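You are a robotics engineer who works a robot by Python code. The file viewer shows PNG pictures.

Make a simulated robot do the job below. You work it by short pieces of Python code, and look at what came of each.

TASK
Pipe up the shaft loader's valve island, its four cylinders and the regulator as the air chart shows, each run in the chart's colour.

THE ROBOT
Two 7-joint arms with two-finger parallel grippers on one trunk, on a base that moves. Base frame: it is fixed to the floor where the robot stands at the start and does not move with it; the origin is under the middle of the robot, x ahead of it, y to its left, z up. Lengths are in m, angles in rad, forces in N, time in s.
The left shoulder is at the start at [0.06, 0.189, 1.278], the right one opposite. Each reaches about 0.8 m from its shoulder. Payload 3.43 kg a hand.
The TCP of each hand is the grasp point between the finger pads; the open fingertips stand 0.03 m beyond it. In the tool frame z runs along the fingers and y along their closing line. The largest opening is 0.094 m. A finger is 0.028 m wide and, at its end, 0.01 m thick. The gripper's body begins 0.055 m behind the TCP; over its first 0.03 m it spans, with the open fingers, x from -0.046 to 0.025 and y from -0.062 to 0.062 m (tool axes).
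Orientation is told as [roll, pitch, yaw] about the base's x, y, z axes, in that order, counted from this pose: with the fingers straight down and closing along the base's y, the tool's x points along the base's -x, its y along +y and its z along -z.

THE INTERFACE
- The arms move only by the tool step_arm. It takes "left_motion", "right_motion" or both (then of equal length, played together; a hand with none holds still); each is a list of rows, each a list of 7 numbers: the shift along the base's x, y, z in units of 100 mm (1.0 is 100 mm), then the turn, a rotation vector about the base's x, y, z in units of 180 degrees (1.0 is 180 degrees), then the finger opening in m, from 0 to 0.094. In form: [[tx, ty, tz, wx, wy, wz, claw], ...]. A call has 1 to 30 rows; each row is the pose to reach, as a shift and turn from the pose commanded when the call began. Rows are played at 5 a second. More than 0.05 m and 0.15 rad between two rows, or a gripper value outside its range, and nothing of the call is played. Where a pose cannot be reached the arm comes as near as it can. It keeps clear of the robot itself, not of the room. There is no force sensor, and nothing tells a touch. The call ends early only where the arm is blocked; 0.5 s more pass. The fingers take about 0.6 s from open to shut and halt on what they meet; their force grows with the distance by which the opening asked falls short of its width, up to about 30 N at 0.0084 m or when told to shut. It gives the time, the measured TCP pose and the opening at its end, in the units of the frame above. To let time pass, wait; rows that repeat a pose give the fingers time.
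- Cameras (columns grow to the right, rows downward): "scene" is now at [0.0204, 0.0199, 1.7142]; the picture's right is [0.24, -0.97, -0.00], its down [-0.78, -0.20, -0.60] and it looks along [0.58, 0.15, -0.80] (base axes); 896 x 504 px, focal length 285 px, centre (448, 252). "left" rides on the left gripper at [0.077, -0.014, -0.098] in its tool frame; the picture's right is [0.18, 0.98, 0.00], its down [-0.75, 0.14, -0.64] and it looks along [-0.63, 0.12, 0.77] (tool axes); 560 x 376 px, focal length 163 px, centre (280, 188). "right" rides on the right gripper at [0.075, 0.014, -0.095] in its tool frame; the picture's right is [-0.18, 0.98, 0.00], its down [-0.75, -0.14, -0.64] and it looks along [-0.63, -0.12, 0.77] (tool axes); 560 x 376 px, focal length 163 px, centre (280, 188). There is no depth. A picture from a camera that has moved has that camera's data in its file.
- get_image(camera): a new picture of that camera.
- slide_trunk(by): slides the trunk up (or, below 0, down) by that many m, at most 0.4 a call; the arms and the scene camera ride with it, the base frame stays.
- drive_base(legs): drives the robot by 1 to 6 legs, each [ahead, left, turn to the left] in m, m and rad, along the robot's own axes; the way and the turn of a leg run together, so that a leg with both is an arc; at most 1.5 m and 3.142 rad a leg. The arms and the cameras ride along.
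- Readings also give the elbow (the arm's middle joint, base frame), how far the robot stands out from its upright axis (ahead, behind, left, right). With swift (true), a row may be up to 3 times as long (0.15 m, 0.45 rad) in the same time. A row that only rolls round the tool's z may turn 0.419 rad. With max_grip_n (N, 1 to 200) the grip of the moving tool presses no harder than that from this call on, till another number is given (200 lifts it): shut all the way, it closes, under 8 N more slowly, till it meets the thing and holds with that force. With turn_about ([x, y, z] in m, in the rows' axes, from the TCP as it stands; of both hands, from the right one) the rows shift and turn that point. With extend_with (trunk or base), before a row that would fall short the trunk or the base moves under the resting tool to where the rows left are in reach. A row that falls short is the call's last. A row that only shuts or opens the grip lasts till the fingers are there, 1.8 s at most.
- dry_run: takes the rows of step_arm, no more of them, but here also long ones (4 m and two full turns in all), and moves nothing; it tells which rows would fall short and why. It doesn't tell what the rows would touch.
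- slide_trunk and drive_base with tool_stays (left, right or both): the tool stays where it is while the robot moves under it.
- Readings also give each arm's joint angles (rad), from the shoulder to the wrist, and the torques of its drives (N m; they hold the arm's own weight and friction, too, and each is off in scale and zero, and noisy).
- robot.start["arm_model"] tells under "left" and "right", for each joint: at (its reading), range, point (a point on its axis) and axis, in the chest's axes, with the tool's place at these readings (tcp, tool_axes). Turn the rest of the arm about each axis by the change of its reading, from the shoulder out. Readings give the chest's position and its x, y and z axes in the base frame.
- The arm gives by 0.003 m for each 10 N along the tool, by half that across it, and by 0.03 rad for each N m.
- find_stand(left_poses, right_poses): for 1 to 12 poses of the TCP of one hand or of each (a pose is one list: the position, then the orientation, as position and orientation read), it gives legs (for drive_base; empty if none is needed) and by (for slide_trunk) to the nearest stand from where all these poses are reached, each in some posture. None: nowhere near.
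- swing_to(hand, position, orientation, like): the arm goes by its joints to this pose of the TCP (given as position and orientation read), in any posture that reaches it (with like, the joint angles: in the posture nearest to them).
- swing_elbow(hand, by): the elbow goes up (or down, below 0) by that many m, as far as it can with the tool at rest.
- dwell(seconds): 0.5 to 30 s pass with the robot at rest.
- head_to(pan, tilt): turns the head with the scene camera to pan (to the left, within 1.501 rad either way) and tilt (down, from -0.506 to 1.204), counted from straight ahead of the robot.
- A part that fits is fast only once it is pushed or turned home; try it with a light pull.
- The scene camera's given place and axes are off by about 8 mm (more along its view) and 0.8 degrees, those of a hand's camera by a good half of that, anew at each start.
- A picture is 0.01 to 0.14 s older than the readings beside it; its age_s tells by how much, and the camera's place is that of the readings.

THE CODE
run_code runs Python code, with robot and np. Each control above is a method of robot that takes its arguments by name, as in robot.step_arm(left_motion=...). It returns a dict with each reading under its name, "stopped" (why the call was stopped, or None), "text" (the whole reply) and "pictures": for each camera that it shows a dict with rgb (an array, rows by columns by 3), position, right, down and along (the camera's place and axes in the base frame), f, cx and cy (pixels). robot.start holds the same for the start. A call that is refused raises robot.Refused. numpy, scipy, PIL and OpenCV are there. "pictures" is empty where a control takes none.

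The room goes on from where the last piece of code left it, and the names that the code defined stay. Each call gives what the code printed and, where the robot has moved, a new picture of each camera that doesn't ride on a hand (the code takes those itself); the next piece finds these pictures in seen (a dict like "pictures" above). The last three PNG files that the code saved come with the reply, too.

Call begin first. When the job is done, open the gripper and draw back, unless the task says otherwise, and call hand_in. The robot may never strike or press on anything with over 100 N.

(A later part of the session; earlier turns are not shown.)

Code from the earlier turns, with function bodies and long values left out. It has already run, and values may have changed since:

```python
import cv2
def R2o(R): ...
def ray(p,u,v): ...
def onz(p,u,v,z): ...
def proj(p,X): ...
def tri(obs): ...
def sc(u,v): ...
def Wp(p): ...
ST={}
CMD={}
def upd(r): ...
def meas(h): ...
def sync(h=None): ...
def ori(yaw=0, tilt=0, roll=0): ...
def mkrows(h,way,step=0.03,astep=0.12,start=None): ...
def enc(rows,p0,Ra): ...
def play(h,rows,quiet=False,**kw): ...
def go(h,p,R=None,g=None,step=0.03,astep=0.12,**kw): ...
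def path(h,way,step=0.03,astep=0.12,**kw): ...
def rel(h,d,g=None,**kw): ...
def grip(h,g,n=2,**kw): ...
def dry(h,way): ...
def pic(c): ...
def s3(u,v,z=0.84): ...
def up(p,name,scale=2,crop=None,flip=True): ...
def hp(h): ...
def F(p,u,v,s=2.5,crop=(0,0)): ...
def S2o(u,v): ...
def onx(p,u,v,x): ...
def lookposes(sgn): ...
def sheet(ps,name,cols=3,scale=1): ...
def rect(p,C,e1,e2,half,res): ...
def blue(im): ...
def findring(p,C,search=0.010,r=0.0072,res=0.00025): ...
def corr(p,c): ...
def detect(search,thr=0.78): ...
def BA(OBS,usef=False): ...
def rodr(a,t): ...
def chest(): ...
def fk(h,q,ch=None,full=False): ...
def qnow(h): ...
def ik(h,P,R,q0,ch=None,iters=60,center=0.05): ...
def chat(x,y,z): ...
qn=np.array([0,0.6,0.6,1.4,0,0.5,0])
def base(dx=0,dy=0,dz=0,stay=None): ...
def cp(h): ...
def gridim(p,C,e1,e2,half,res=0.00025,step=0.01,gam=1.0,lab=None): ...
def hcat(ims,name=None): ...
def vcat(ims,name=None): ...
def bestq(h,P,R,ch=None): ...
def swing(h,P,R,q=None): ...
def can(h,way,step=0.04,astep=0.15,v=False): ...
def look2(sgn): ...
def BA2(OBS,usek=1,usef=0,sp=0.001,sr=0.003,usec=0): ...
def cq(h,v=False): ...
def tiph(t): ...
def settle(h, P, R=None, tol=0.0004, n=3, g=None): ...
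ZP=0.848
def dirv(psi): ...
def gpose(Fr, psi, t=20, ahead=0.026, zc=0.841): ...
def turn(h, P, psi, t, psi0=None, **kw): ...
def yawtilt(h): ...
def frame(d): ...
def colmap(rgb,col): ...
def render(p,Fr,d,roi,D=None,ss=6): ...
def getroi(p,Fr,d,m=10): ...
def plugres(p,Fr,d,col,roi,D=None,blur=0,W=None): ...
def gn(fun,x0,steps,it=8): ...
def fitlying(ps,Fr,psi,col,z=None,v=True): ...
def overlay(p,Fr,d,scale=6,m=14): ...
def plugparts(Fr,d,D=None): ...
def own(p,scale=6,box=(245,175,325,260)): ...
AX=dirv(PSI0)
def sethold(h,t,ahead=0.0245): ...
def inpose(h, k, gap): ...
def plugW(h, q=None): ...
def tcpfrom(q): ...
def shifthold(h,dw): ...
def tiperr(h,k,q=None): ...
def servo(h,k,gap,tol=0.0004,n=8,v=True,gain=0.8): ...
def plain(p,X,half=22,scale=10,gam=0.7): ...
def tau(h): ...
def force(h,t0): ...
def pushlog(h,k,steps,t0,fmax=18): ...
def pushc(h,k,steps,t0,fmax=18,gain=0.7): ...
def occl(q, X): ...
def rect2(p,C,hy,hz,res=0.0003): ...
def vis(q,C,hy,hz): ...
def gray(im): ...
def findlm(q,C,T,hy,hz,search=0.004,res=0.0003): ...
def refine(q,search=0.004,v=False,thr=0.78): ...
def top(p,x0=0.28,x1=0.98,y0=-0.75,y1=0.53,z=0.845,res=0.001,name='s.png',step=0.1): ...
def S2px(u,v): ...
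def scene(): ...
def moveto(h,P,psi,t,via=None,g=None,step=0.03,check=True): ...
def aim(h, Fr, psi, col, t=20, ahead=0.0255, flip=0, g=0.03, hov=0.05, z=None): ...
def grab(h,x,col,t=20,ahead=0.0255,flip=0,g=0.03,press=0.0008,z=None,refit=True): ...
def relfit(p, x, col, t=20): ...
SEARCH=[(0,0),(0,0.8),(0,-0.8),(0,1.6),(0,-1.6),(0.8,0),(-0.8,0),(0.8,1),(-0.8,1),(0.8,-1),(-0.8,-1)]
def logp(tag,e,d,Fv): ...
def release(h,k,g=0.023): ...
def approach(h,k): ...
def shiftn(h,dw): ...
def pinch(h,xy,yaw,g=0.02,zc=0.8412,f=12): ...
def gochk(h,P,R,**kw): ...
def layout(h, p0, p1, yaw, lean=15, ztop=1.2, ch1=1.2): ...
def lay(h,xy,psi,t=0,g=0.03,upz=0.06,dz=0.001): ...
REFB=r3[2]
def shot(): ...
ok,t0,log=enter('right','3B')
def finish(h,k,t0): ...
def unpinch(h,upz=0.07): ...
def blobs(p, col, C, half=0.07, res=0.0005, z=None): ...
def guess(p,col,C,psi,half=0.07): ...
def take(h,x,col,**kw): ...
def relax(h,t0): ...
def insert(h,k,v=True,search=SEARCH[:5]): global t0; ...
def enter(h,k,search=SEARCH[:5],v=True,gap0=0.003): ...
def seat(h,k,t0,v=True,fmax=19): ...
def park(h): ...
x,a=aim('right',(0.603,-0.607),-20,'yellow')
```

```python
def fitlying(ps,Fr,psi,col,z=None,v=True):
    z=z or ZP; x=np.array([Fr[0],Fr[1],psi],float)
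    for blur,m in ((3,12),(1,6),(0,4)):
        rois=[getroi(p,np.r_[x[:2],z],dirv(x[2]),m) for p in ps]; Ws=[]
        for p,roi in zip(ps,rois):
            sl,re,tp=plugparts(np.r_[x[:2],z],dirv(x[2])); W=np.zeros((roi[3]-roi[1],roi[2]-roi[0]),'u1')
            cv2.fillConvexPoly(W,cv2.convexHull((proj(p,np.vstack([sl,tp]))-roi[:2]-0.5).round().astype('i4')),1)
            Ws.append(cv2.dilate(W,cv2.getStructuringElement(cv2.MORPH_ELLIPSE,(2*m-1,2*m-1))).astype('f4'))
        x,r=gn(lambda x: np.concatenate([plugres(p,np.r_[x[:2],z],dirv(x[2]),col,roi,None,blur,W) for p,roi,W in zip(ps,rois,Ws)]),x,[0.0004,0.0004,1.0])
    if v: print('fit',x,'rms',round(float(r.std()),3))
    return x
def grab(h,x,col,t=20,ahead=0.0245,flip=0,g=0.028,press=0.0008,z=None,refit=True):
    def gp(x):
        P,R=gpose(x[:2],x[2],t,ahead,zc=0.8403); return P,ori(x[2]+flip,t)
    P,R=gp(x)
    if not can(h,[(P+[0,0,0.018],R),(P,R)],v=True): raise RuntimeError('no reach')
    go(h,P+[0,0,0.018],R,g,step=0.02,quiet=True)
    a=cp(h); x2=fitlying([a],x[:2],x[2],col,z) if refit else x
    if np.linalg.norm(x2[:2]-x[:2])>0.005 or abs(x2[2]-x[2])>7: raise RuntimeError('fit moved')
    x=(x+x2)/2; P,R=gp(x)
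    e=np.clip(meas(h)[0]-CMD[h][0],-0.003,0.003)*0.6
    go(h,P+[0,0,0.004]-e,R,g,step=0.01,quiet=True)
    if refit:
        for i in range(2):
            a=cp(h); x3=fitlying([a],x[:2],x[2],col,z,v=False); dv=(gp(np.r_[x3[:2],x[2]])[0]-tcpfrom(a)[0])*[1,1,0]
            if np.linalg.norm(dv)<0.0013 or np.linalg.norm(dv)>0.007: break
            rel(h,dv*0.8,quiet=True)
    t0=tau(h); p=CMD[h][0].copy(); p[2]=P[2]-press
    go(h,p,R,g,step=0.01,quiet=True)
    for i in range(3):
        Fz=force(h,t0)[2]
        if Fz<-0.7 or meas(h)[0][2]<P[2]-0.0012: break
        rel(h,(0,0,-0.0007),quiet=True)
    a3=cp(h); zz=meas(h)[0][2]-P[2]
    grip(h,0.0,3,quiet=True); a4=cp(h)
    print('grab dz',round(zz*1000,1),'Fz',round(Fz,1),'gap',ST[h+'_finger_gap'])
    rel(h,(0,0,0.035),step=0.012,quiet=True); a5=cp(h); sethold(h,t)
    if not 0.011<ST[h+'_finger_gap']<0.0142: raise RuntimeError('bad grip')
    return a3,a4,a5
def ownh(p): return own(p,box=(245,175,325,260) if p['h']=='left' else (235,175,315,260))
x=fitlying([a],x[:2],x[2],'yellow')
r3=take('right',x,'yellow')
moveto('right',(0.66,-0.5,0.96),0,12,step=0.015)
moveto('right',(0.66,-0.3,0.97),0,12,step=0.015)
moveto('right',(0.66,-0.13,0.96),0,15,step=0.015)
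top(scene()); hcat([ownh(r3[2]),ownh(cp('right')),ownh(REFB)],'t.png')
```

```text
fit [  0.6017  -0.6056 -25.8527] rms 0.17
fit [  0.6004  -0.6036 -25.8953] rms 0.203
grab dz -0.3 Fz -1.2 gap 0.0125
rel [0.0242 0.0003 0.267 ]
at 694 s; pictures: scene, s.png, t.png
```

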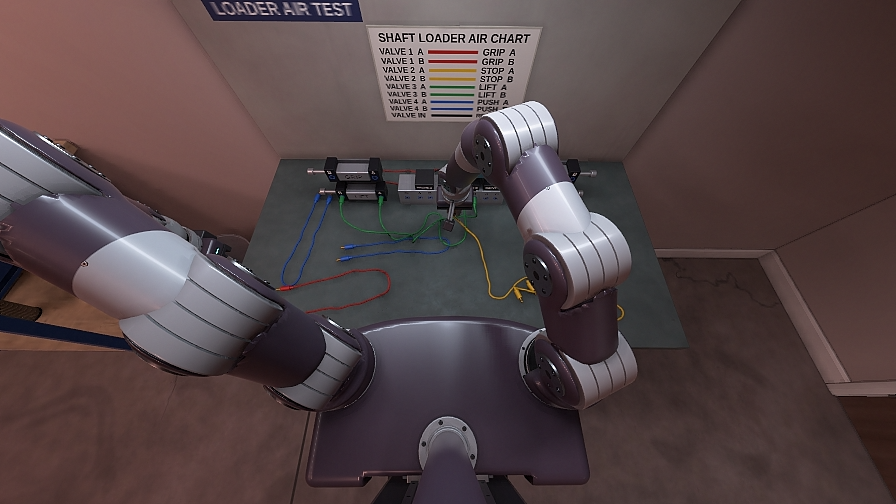

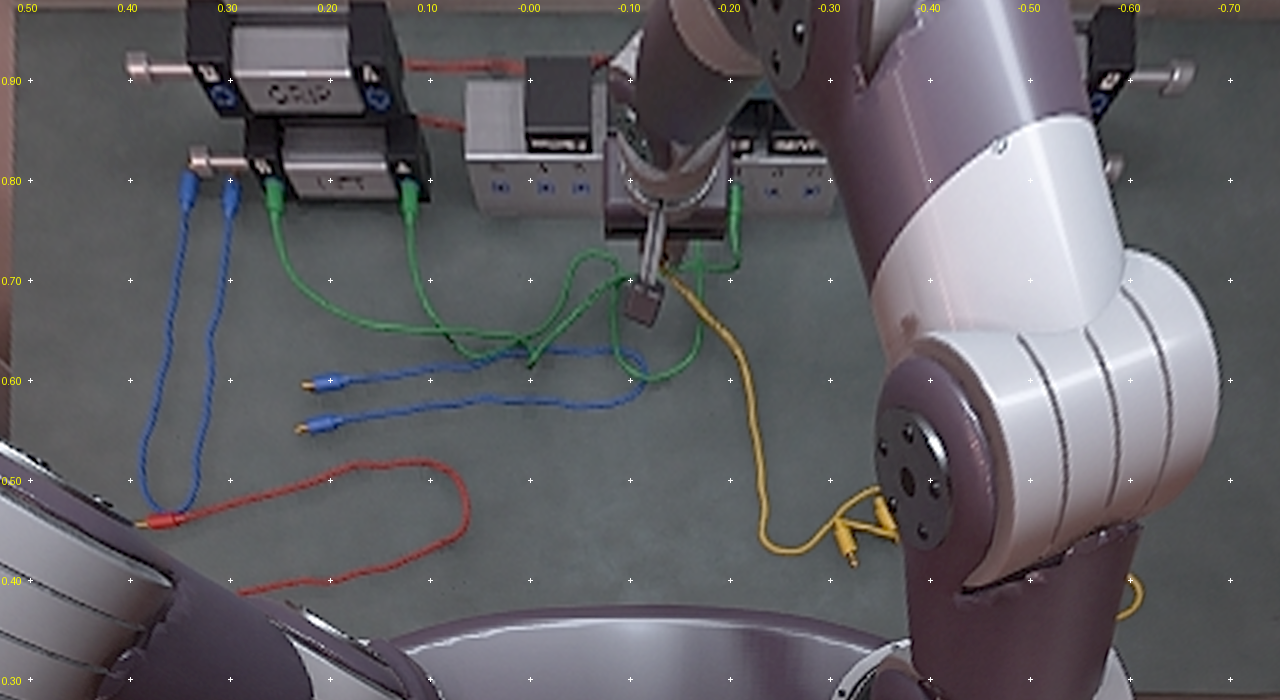

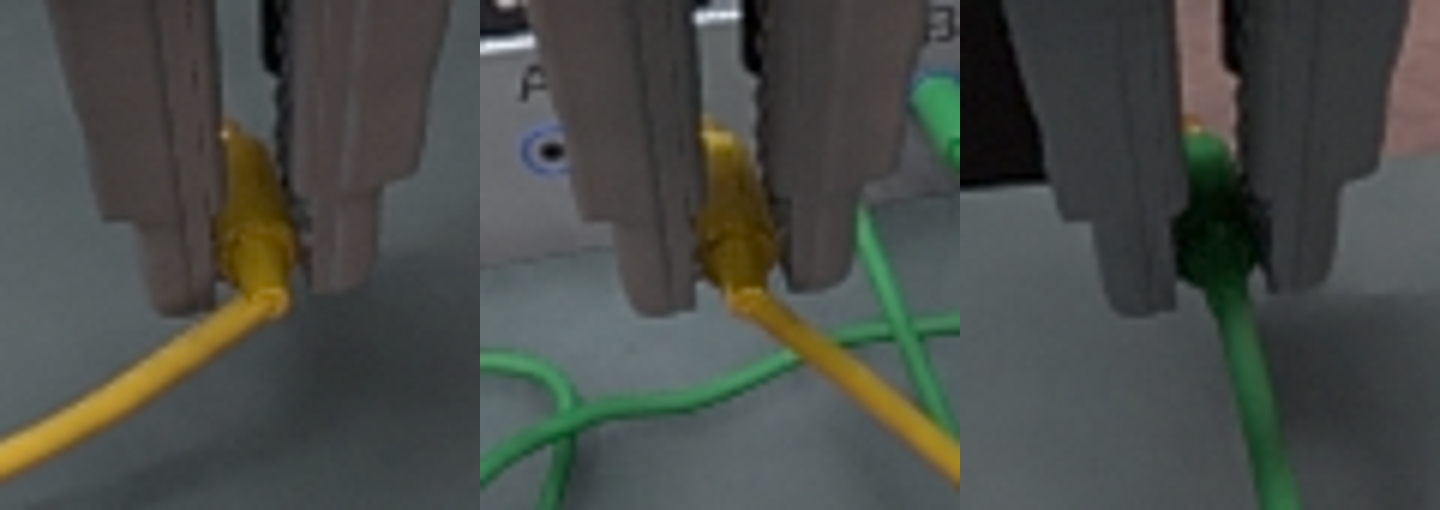

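```python
approach('right','2B')
if insert('right','2B'):
    park('right'); top(scene())
```

```text
q [-0.384  0.932  0.421  1.244 -0.553  0.255  0.916] tip [-9.2  1.7  1.5]
  enter (-2.3 -0.4 -0.9|1) (-0.9 -0.4 0.4|0) (0.6 0.2 -0.1|1) (0.8 0.1 -0.1|3) (1.6 -0.1 0.4|1) (2.7 -0.1 0.4|3) (2.8 -0.1 0.4|3) (3.5 -0.1 0.4|4)
  push 6.0/3 6.4/4 7.2/6 8.3/10 9.1/12 11.7/9 13.0/10 13.2/16 13.2/20
  pull 13.2/11 13.1/-0 13.1/-6 hole at [-0.   0.5]
at 716 s; pictures: scene, t.png, s.png
```

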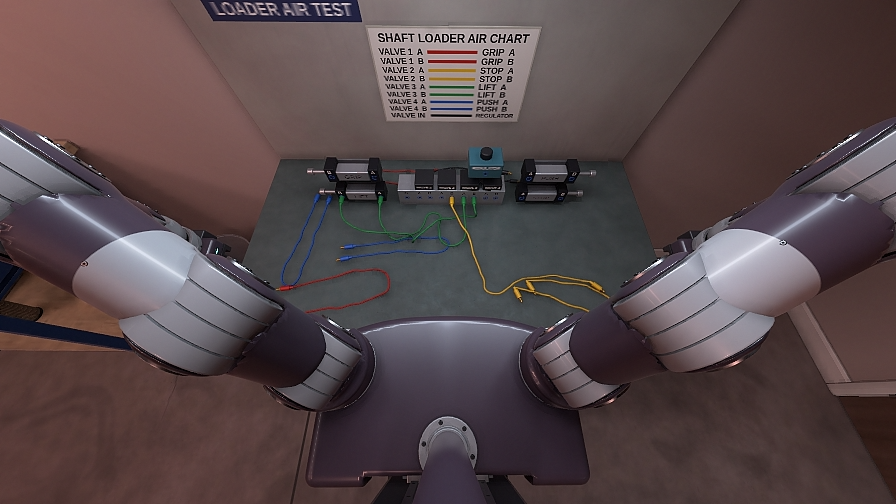

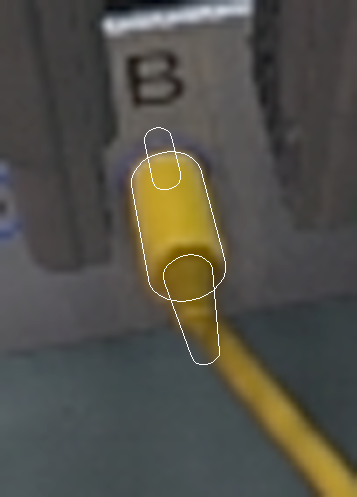

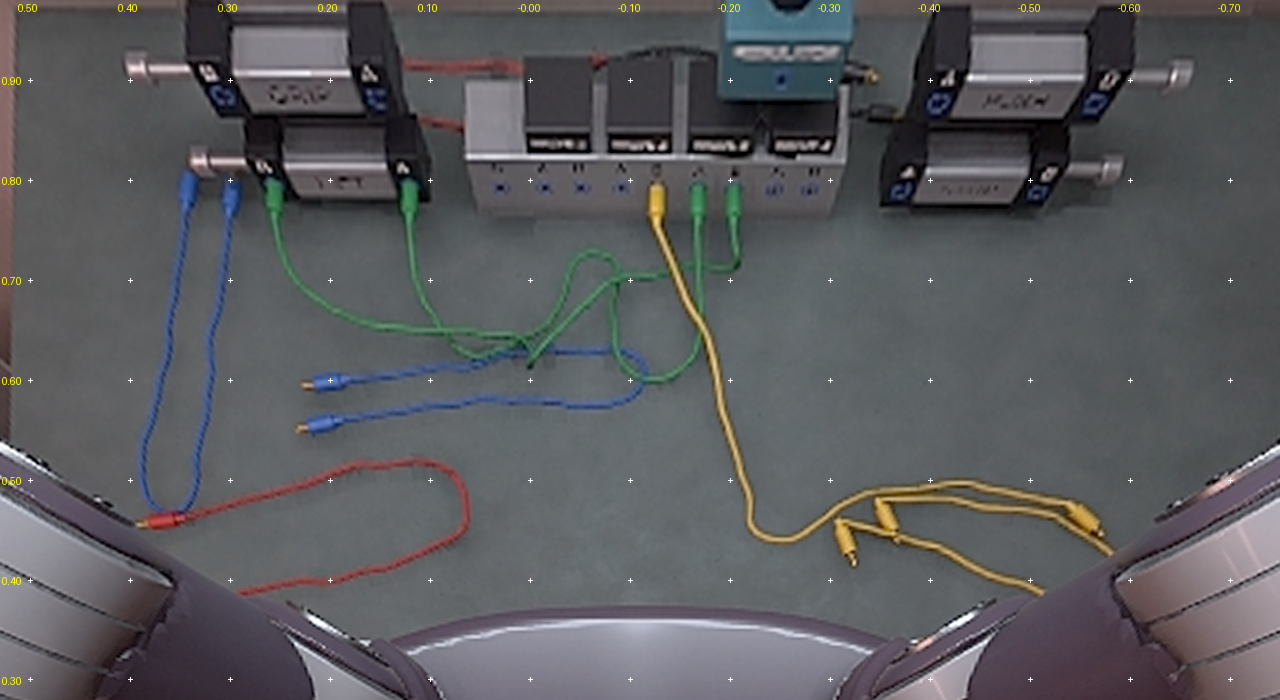

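```python
OFF={'left':(0.003,0.0001,-0.0004),'right':(0.003,0.0001,-0.0002)}
base(-0.06)
moveto('right',(0.47,-0.57,0.96),-100,5,g=0.094)
b=cp('right'); top(b,0.33,0.58,-0.68,-0.42,0.846,0.0003,'t.png',0.02)
```

```text
chest [ 0.0943 -0.1125  1.2194]
at 722 s; pictures: scene, t.png
```

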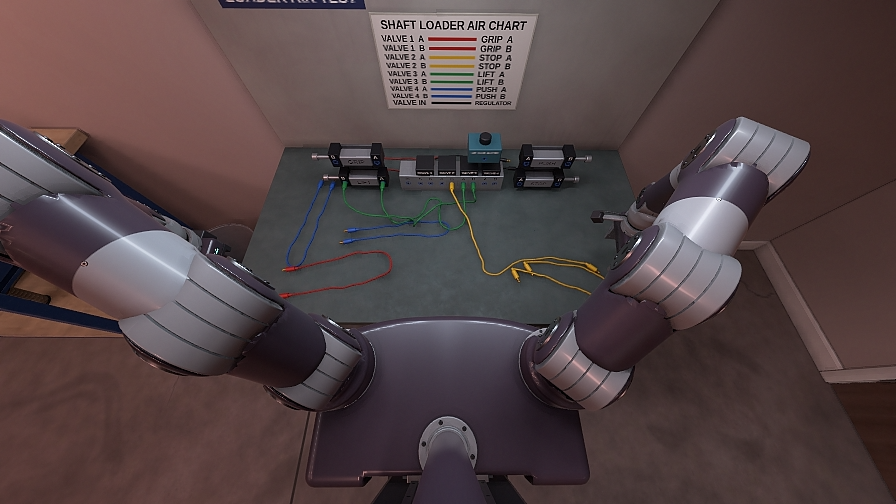

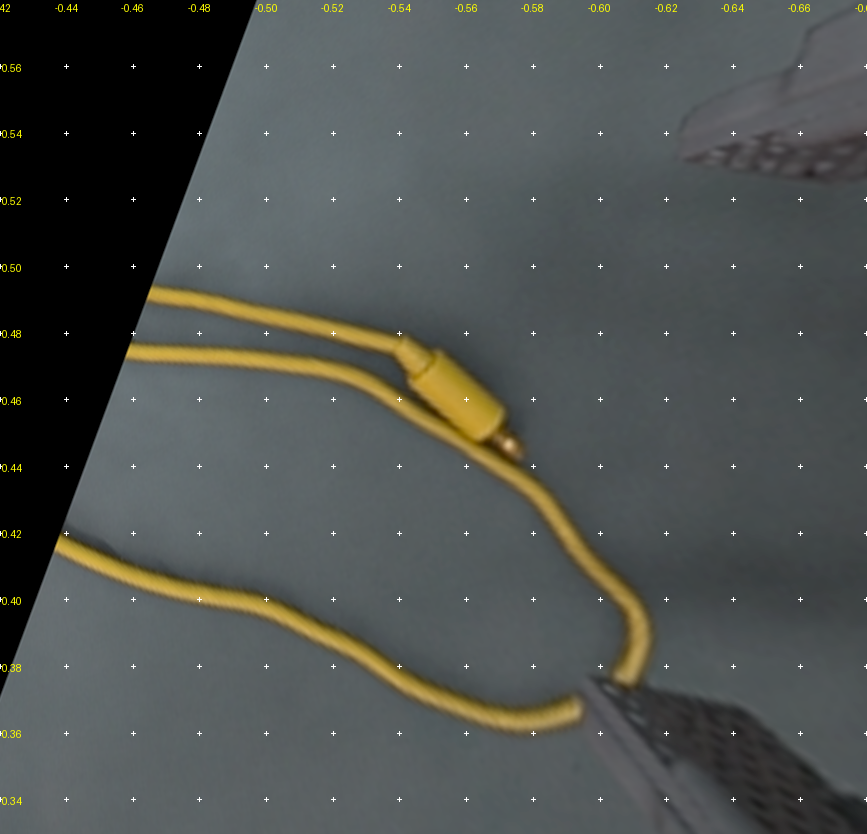

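```python
moveto('right',(0.45,-0.32,0.95),-60,0,g=0.02)
b=cp('right'); top(b,0.38,0.54,-0.42,-0.2,0.8445,0.0003,'t.png',0.02)
```

```text
at 725 s; pictures: scene, t.png
```

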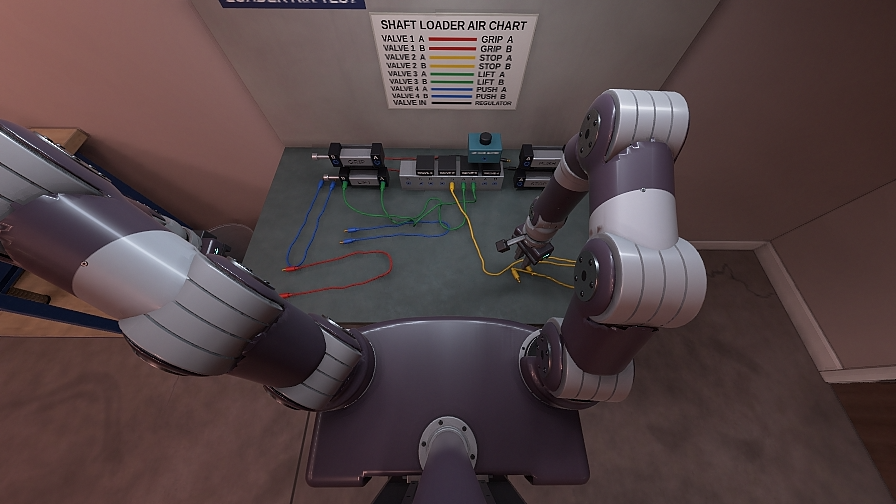

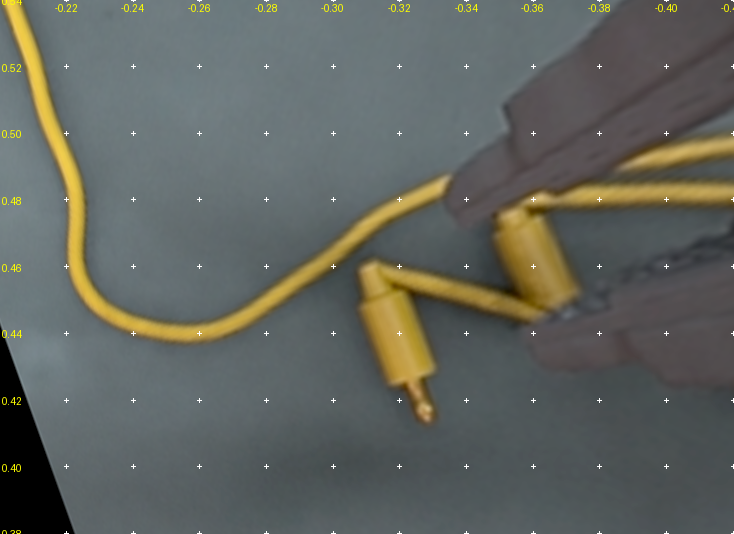

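```python
pinch('right',(0.4465,-0.277),-58,g=0.016)
moveto('right',(0.49,-0.27,0.885),-48,0,step=0.01)
moveto('right',(0.535,-0.26,0.885),-40,0,step=0.01)
unpinch('right')
moveto('right',(0.52,-0.55,0.98),-90,5,g=0.094)
b=cp('right'); top(b,0.36,0.72,-0.68,-0.40,0.846,0.0004,'t.png',0.02)
```

```text
pinch gap 0.0045
at 740 s; pictures: scene, t.png
```

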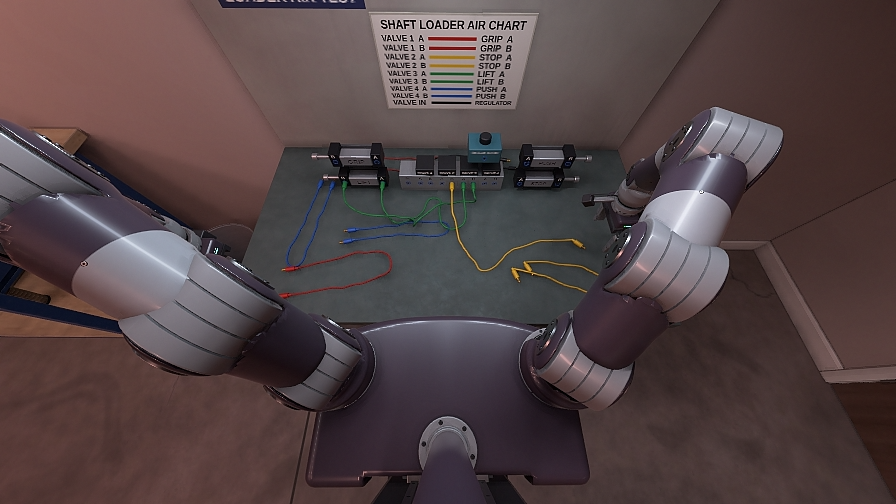

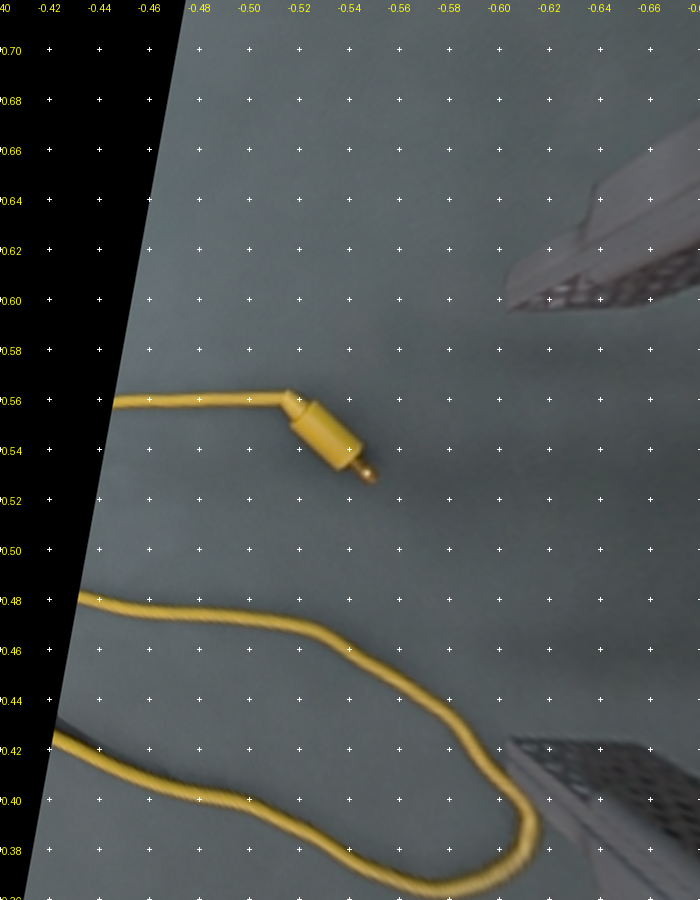

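```python
base(0.06)
moveto('right',(0.55,-0.52,0.97),-134,10,g=0.03)
x,a=aim('right',(0.537,-0.540),-134,'yellow'); o=overlay(a,np.r_[x[:2],ZP],dirv(x[2]),5,20)
r3=take('right',x,'yellow')
moveto('right',(0.58,-0.53,0.95),-70,12,step=0.015)
moveto('right',(0.65,-0.49,0.94),0,15,step=0.015)
approach('right','SB'); a=cq('right',True)
hcat([o,ownh(r3[2]),ownh(a)],'t.png')
```

```text
chest [ 0.156  -0.1116  1.2185]
fit [   0.537    -0.5396 -132.6901] rms 0.12
fit [   0.5386   -0.5384 -132.9194] rms 0.109
grab dz -1.9 Fz -2.4 gap 0.0125
rel [0.0251 0.0001 0.1093]
q [ 0.431  0.983  0.316  1.314  0.597  0.244 -0.977] tip [-9.7 -1.1 -0.4]
marks ['4A', '4B', 'SA', 't4B', 'STOP'] dpos mm [-0.1  0.1  0.1] drot [-0.2 -0.2  0.2] res 0.6
at 757 s; pictures: scene, t.png
```

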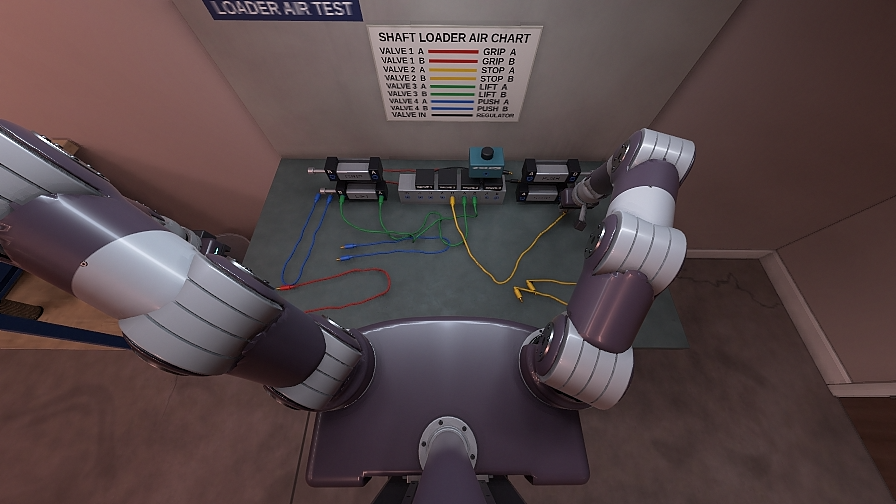

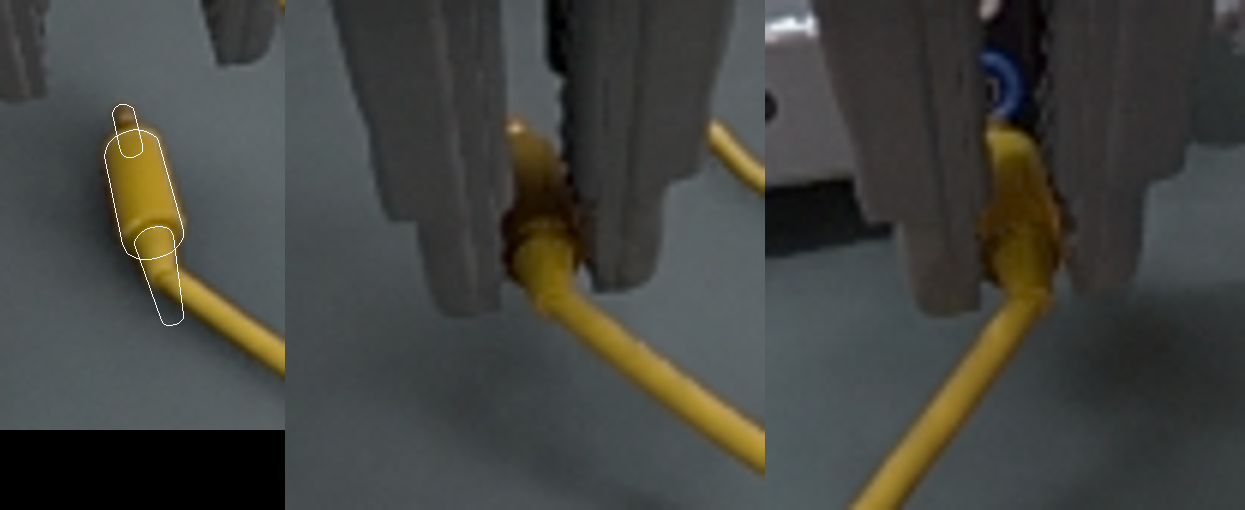

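```python
if insert('right','SB'):
    park('right'); base(-0.07); top(scene())
```

```text
enter (-1.3 0.2 0.0|0) (0.1 0.4 0.4|0) (2.1 -0.7 0.4|-0) (2.9 -0.6 -0.6|0) (4.2 0.6 0.5|-0)
  push 5.4/-0 6.6/2 7.0/4 10.7/4 11.2/6 11.8/8 13.3/11 16.7/10 16.9/11 17.2/14 17.2/16
  pull 17.1/9 17.5/-4 hole at [-0.05 -0.79]
chest [ 0.0862 -0.112   1.22  ]
at 777 s; pictures: scene, t.png, s.png
```

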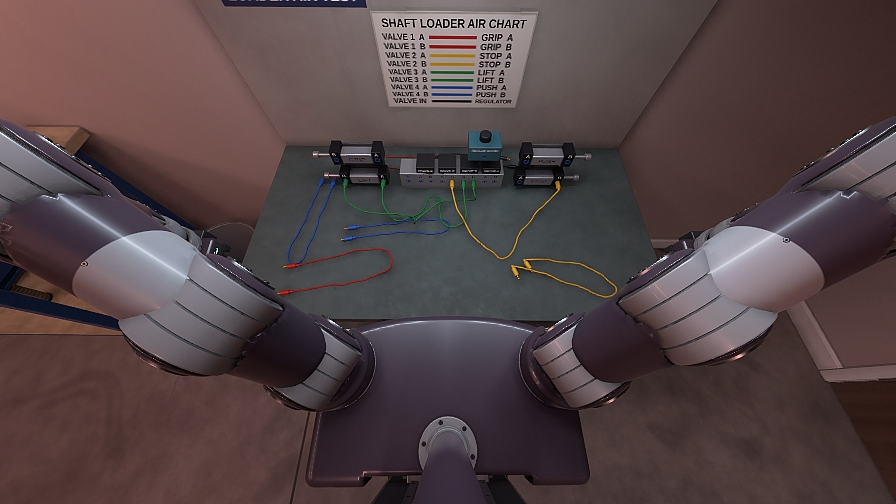

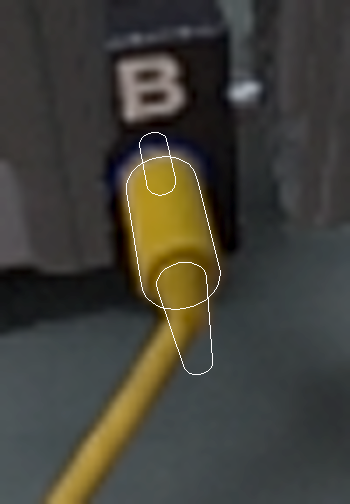

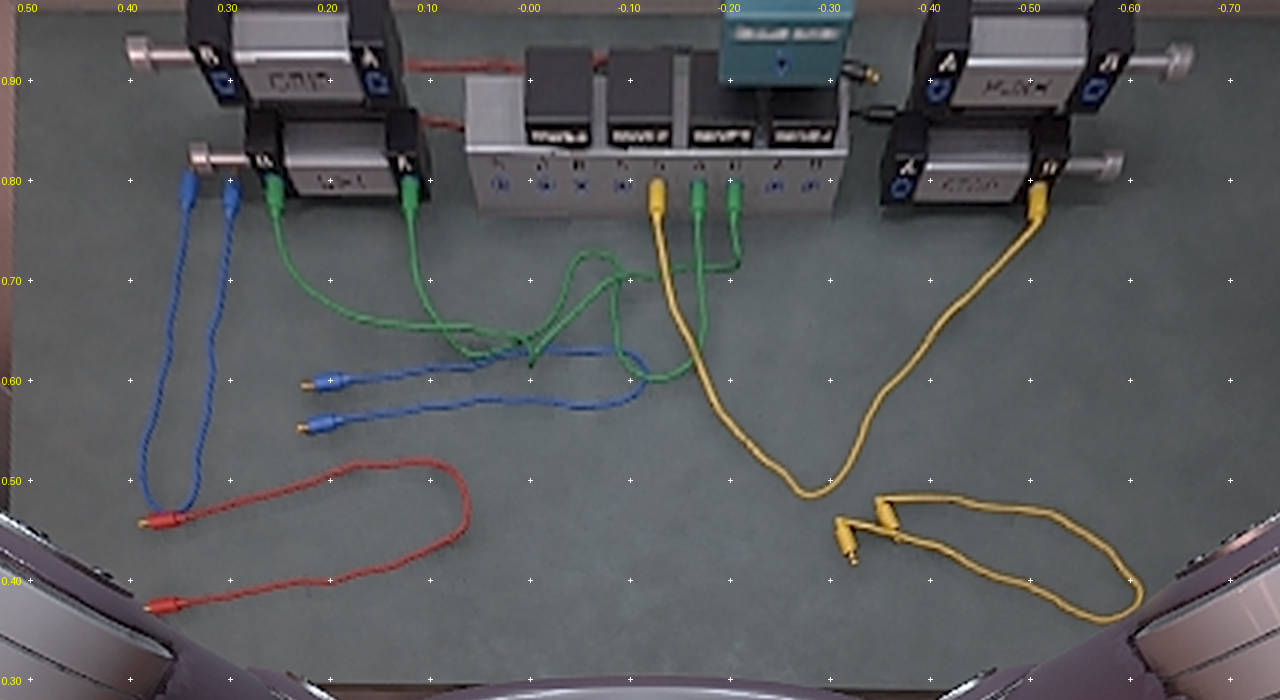

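```python
OFF={'left':(0.0022,0.0001,-0.0004),'right':(0.0022,0.0001,0.0)}
moveto('right',(0.40,-0.612,0.95),0,0,g=0.02)
b=cp('right'); i1=top(b,0.33,0.46,-0.68,-0.52,0.8445,0.0003,None,0.02)
def tubeat(p,col,C,rad=0.012,z=0.8445,res=0.0004):
    # centre and tangent of the tube nearest to C
    im=rect(p,np.r_[C[:2],z],(0,-1,0),(-1,0,0),0.03,res); ij=np.argwhere(colmap(im,col)>0.6); c0=im.shape[0]//2
    X=np.stack([C[0]-(ij[:,0]-c0)*res,C[1]-(ij[:,1]-c0)*res],1); c=X[np.linalg.norm(X-C[:2],axis=1).argmin()]
    for _ in range(2):
        Y=X[np.linalg.norm(X-c,axis=1)<rad]; c=Y.mean(0)
    w,V=np.linalg.eigh(np.cov((Y-c).T)); ang=np.degrees(np.arctan2(V[1,1],V[0,1])); ang=(ang+90)%180-90
    print('tube at',c,round(ang),'thick',np.round(np.sqrt(w)*1000,1)); return c,ang
c,ang=tubeat(b,'yellow',np.array([0.388,-0.612]))
assert np.linalg.norm(c-[0.388,-0.612])<0.008
pinch('right',c,ang,g=0.02)
moveto('right',(0.42,-0.71,0.877),ang,0,step=0.012)
top(scene()); i1.save('t.png')
```

```text
tube at [ 0.3883 -0.6123] 1 thick [2.4 6.8]
pinch gap 0.0044
at 785 s; pictures: scene, s.png, t.png
```

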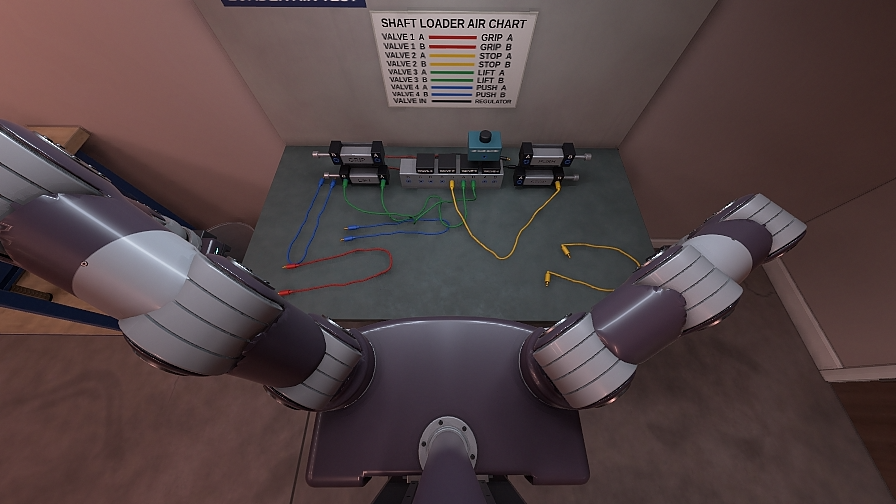

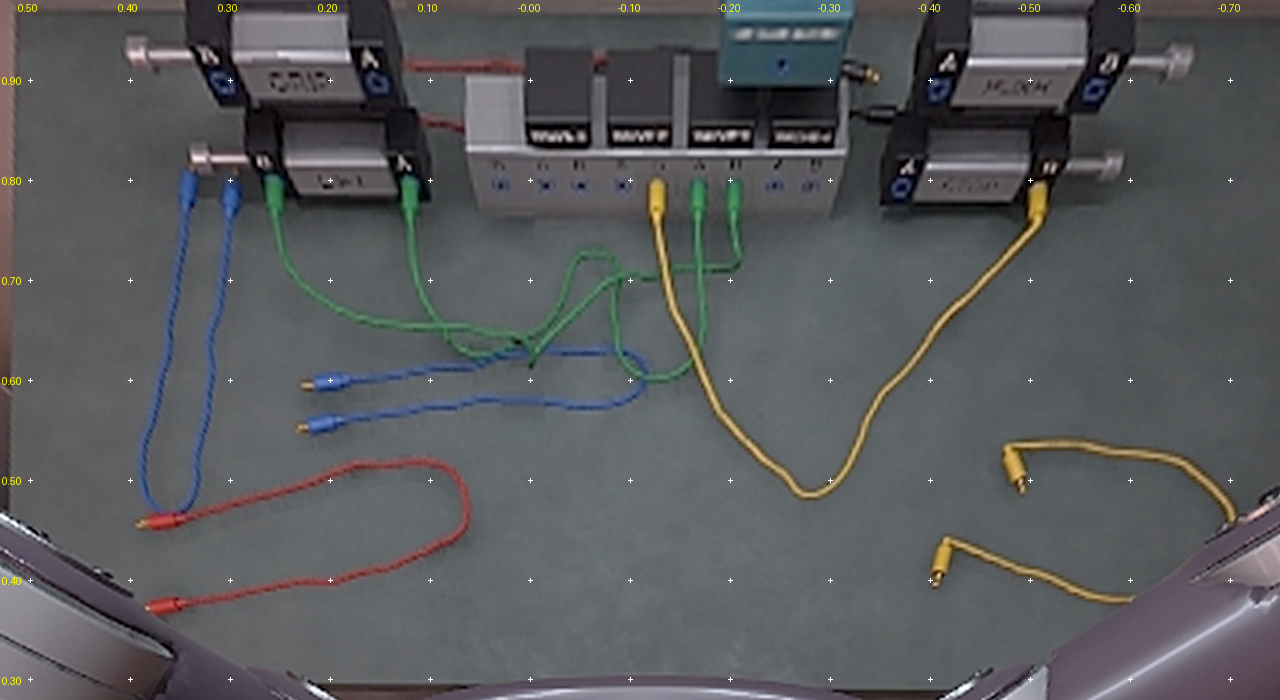

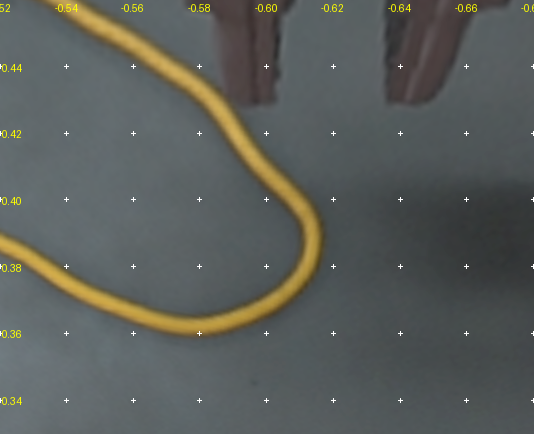

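```python
unpinch('right')
moveto('right',(0.45,-0.5,0.97),90,0,g=0.094)
moveto('right',(0.47,-0.40,0.97),90,0,g=0.094)
b=cp('right'); top(b,0.33,0.6,-0.56,-0.34,0.846,0.0004,'t.png',0.02)
Fr,psi=guess(b,'yellow',(0.42,-0.41),165,0.05)
P,R=gpose(Fr,psi)
for dy in (0,-0.1,-0.2,-0.25):
    q0=qn.copy(); q0[6]=-2.5; print(dy,ik('right',P,R,q0,chat(0.086,-0.112+dy,1.22)))
```

```text
guess [ 0.4212 -0.4088] 167 592
0 (array([ 0.3026,  1.1407, -0.0452,  1.9267, -0.198 ,  0.4577, -3.002 ]), np.float64(0.02290155693383593), np.float64(0.0))
-0.1 (array([ 0.0614,  0.333 ,  1.6581,  0.5739,  0.055 ,  0.924 , -3.002 ]), np.float64(0.005985472128966883), np.float64(0.0))
-0.2 (array([-0.2014,  0.7378,  0.7221,  1.4465,  0.2689,  0.5722, -2.9591]), np.float64(2.7545713805616796e-16), np.float64(0.04284892163482246))
-0.25 (array([-0.3313,  0.7639,  0.7044,  1.3974,  0.3294,  0.6014, -2.8808]), np.float64(4.795799073536211e-16), np.float64(0.12113742821799311))
at 794 s; pictures: scene, t.png
```

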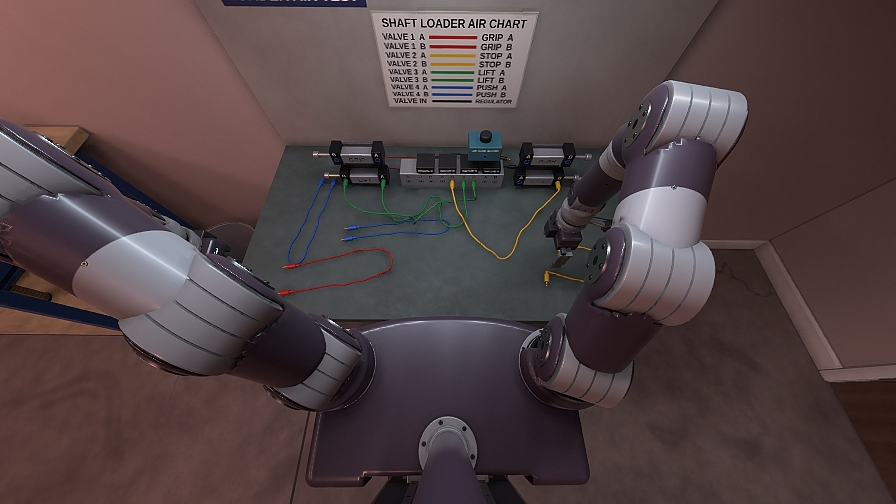

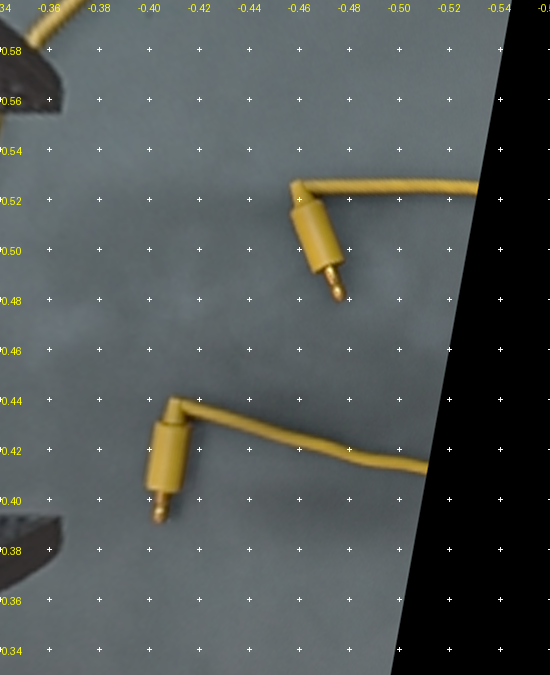

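```python
moveto('right',(0.42,-0.41,0.97),-10,0,g=0.026)
x,a=aim('right',(0.404,-0.4055),170,'yellow',t=0,ahead=0.008,flip=-180,g=0.026)
r3=grab('right',x,'yellow',t=0,ahead=0.008,flip=-180,g=0.026)
moveto('right',(0.42,-0.37,0.895),-55,0,step=0.012)
lay('right',(0.44,-0.345),-105,dz=0.0015)
a=cp('right'); top(a,0.36,0.58,-0.50,-0.26,ZP,0.0004,'t.png',0.02)
```

```text
fit [  0.4081  -0.4075 171.2368] rms 0.147
fit [  0.4076  -0.4071 171.1016] rms 0.128
grab dz -0.1 Fz -0.9 gap 0.0128
at 811 s; pictures: scene, t.png
```

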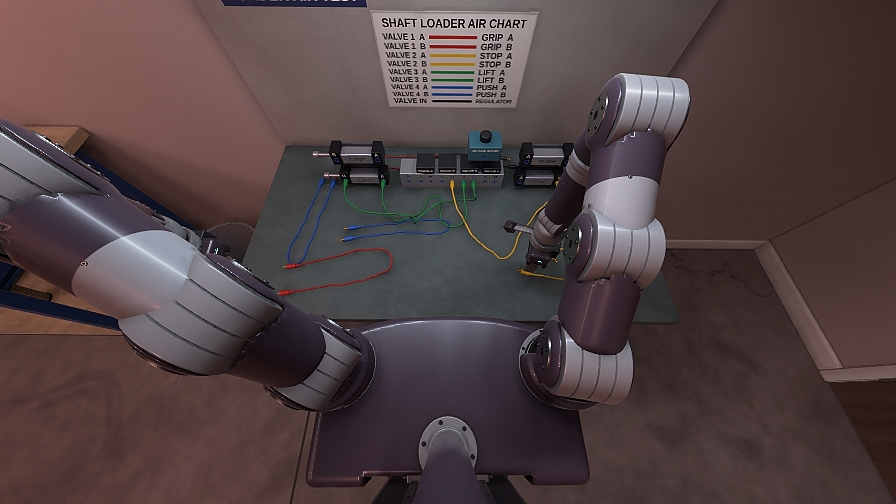

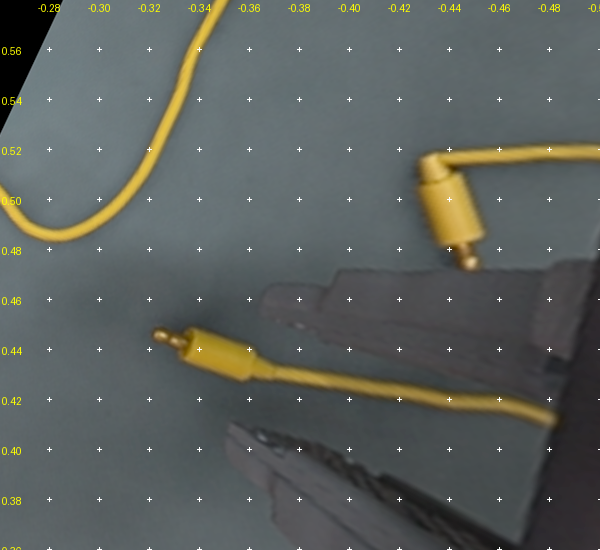

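```python
moveto('right',(0.43,-0.36,0.96),72,10,g=0.028)
x,a=aim('right',(0.442,-0.336),73,'yellow'); o=overlay(a,np.r_[x[:2],ZP],dirv(x[2]),5,20)
r3=take('right',x,'yellow')
moveto('right',(0.47,-0.22,0.96),50,12,step=0.015)
moveto('right',(0.58,-0.11,0.96),10,15,step=0.015)
base(0.06)
approach('right','2A'); a=cq('right',True)
hcat([o,ownh(r3[2]),ownh(a)],'t.png')
```

```text
fit [ 0.4411 -0.335  71.5525] rms 0.105
fit [ 0.4402 -0.3338 71.8546] rms 0.098
grab dz -0.9 Fz -1.4 gap 0.0126
rel [0.0239 0.0005 0.4482]
chest [ 0.1476 -0.11    1.1983]
q [-0.436  1.108  0.04   1.395 -0.487  0.316  0.894] tip [-9.2  1.4 -1. ]
marks ['IN', '1A', '4A', '4B', 'PA', 't4B', 'tLA', 'tSA', 'tPA'] dpos mm [ 0.7 -0.1 -0.5] drot [ 0.6  0.4 -1. ] res 1.4
at 833 s; pictures: scene, t.png
```

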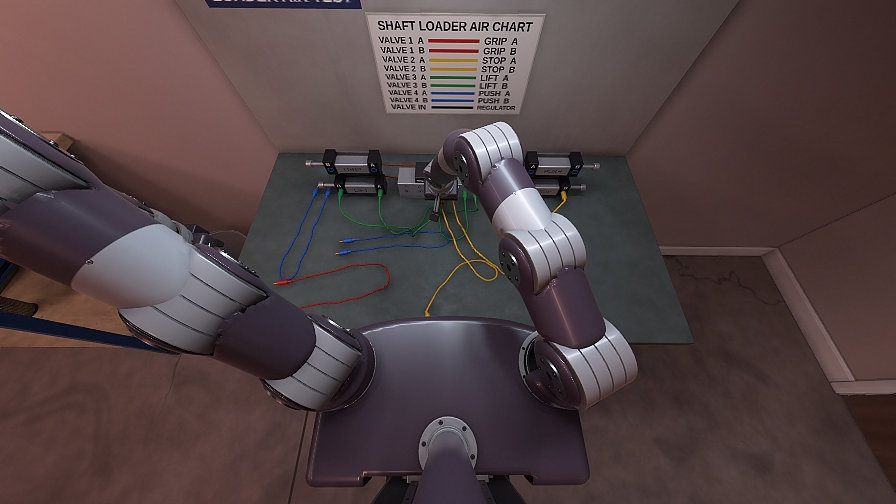

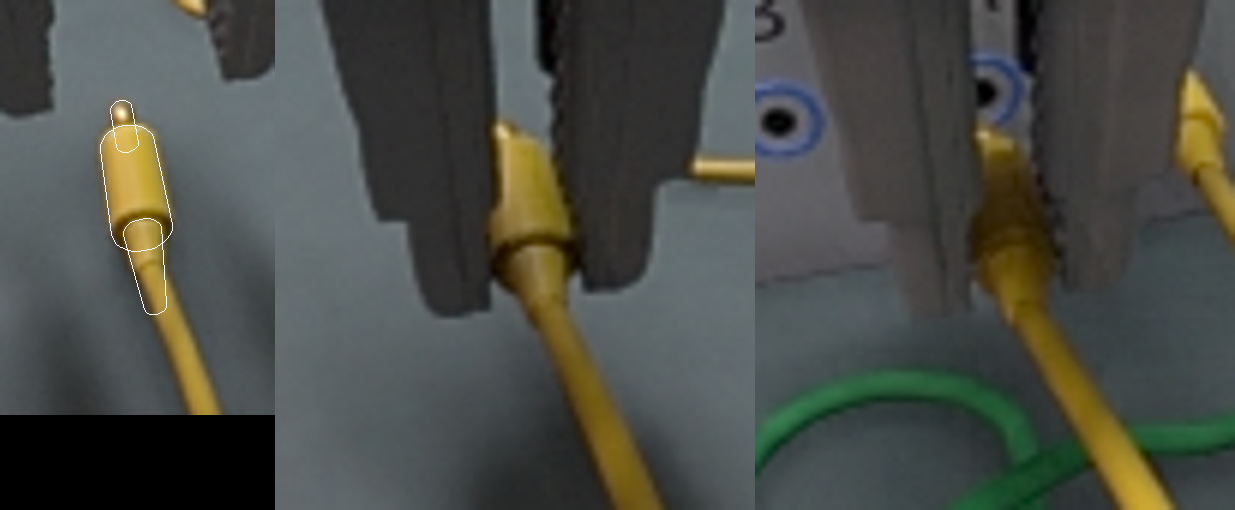

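```python
if insert('right','2A'):
    moveto('right',(0.6,-0.15,0.98),0,10,g=0.094)
    base(-0.06)
    moveto('right',(0.5,-0.22,0.97),-30,0,g=0.094)
    b=cp('right'); top(b,0.36,0.62,-0.36,-0.08,0.846,0.0003,'u.png',0.02)
    park('right'); top(scene())
```

```text
enter (-2.3 -0.9 0.5|-1) (-0.8 -0.6 -0.6|-0) (0.1 -0.2 1.0|0) (1.1 -0.4 0.8|0) (2.3 0.4 -0.3|0) (4.3 0.4 -0.4|1)
  push 5.5/2 7.0/4 8.6/3 9.9/4 10.9/7 11.7/10 12.4/12 15.9/10 16.3/13 16.4/14 16.3/18
  pull 16.4/13 16.4/1 16.4/-4 hole at [-0.   -0.68]
chest [ 0.0872 -0.1113  1.198 ]
at 859 s; pictures: scene, t.png, u.png, s.png
```

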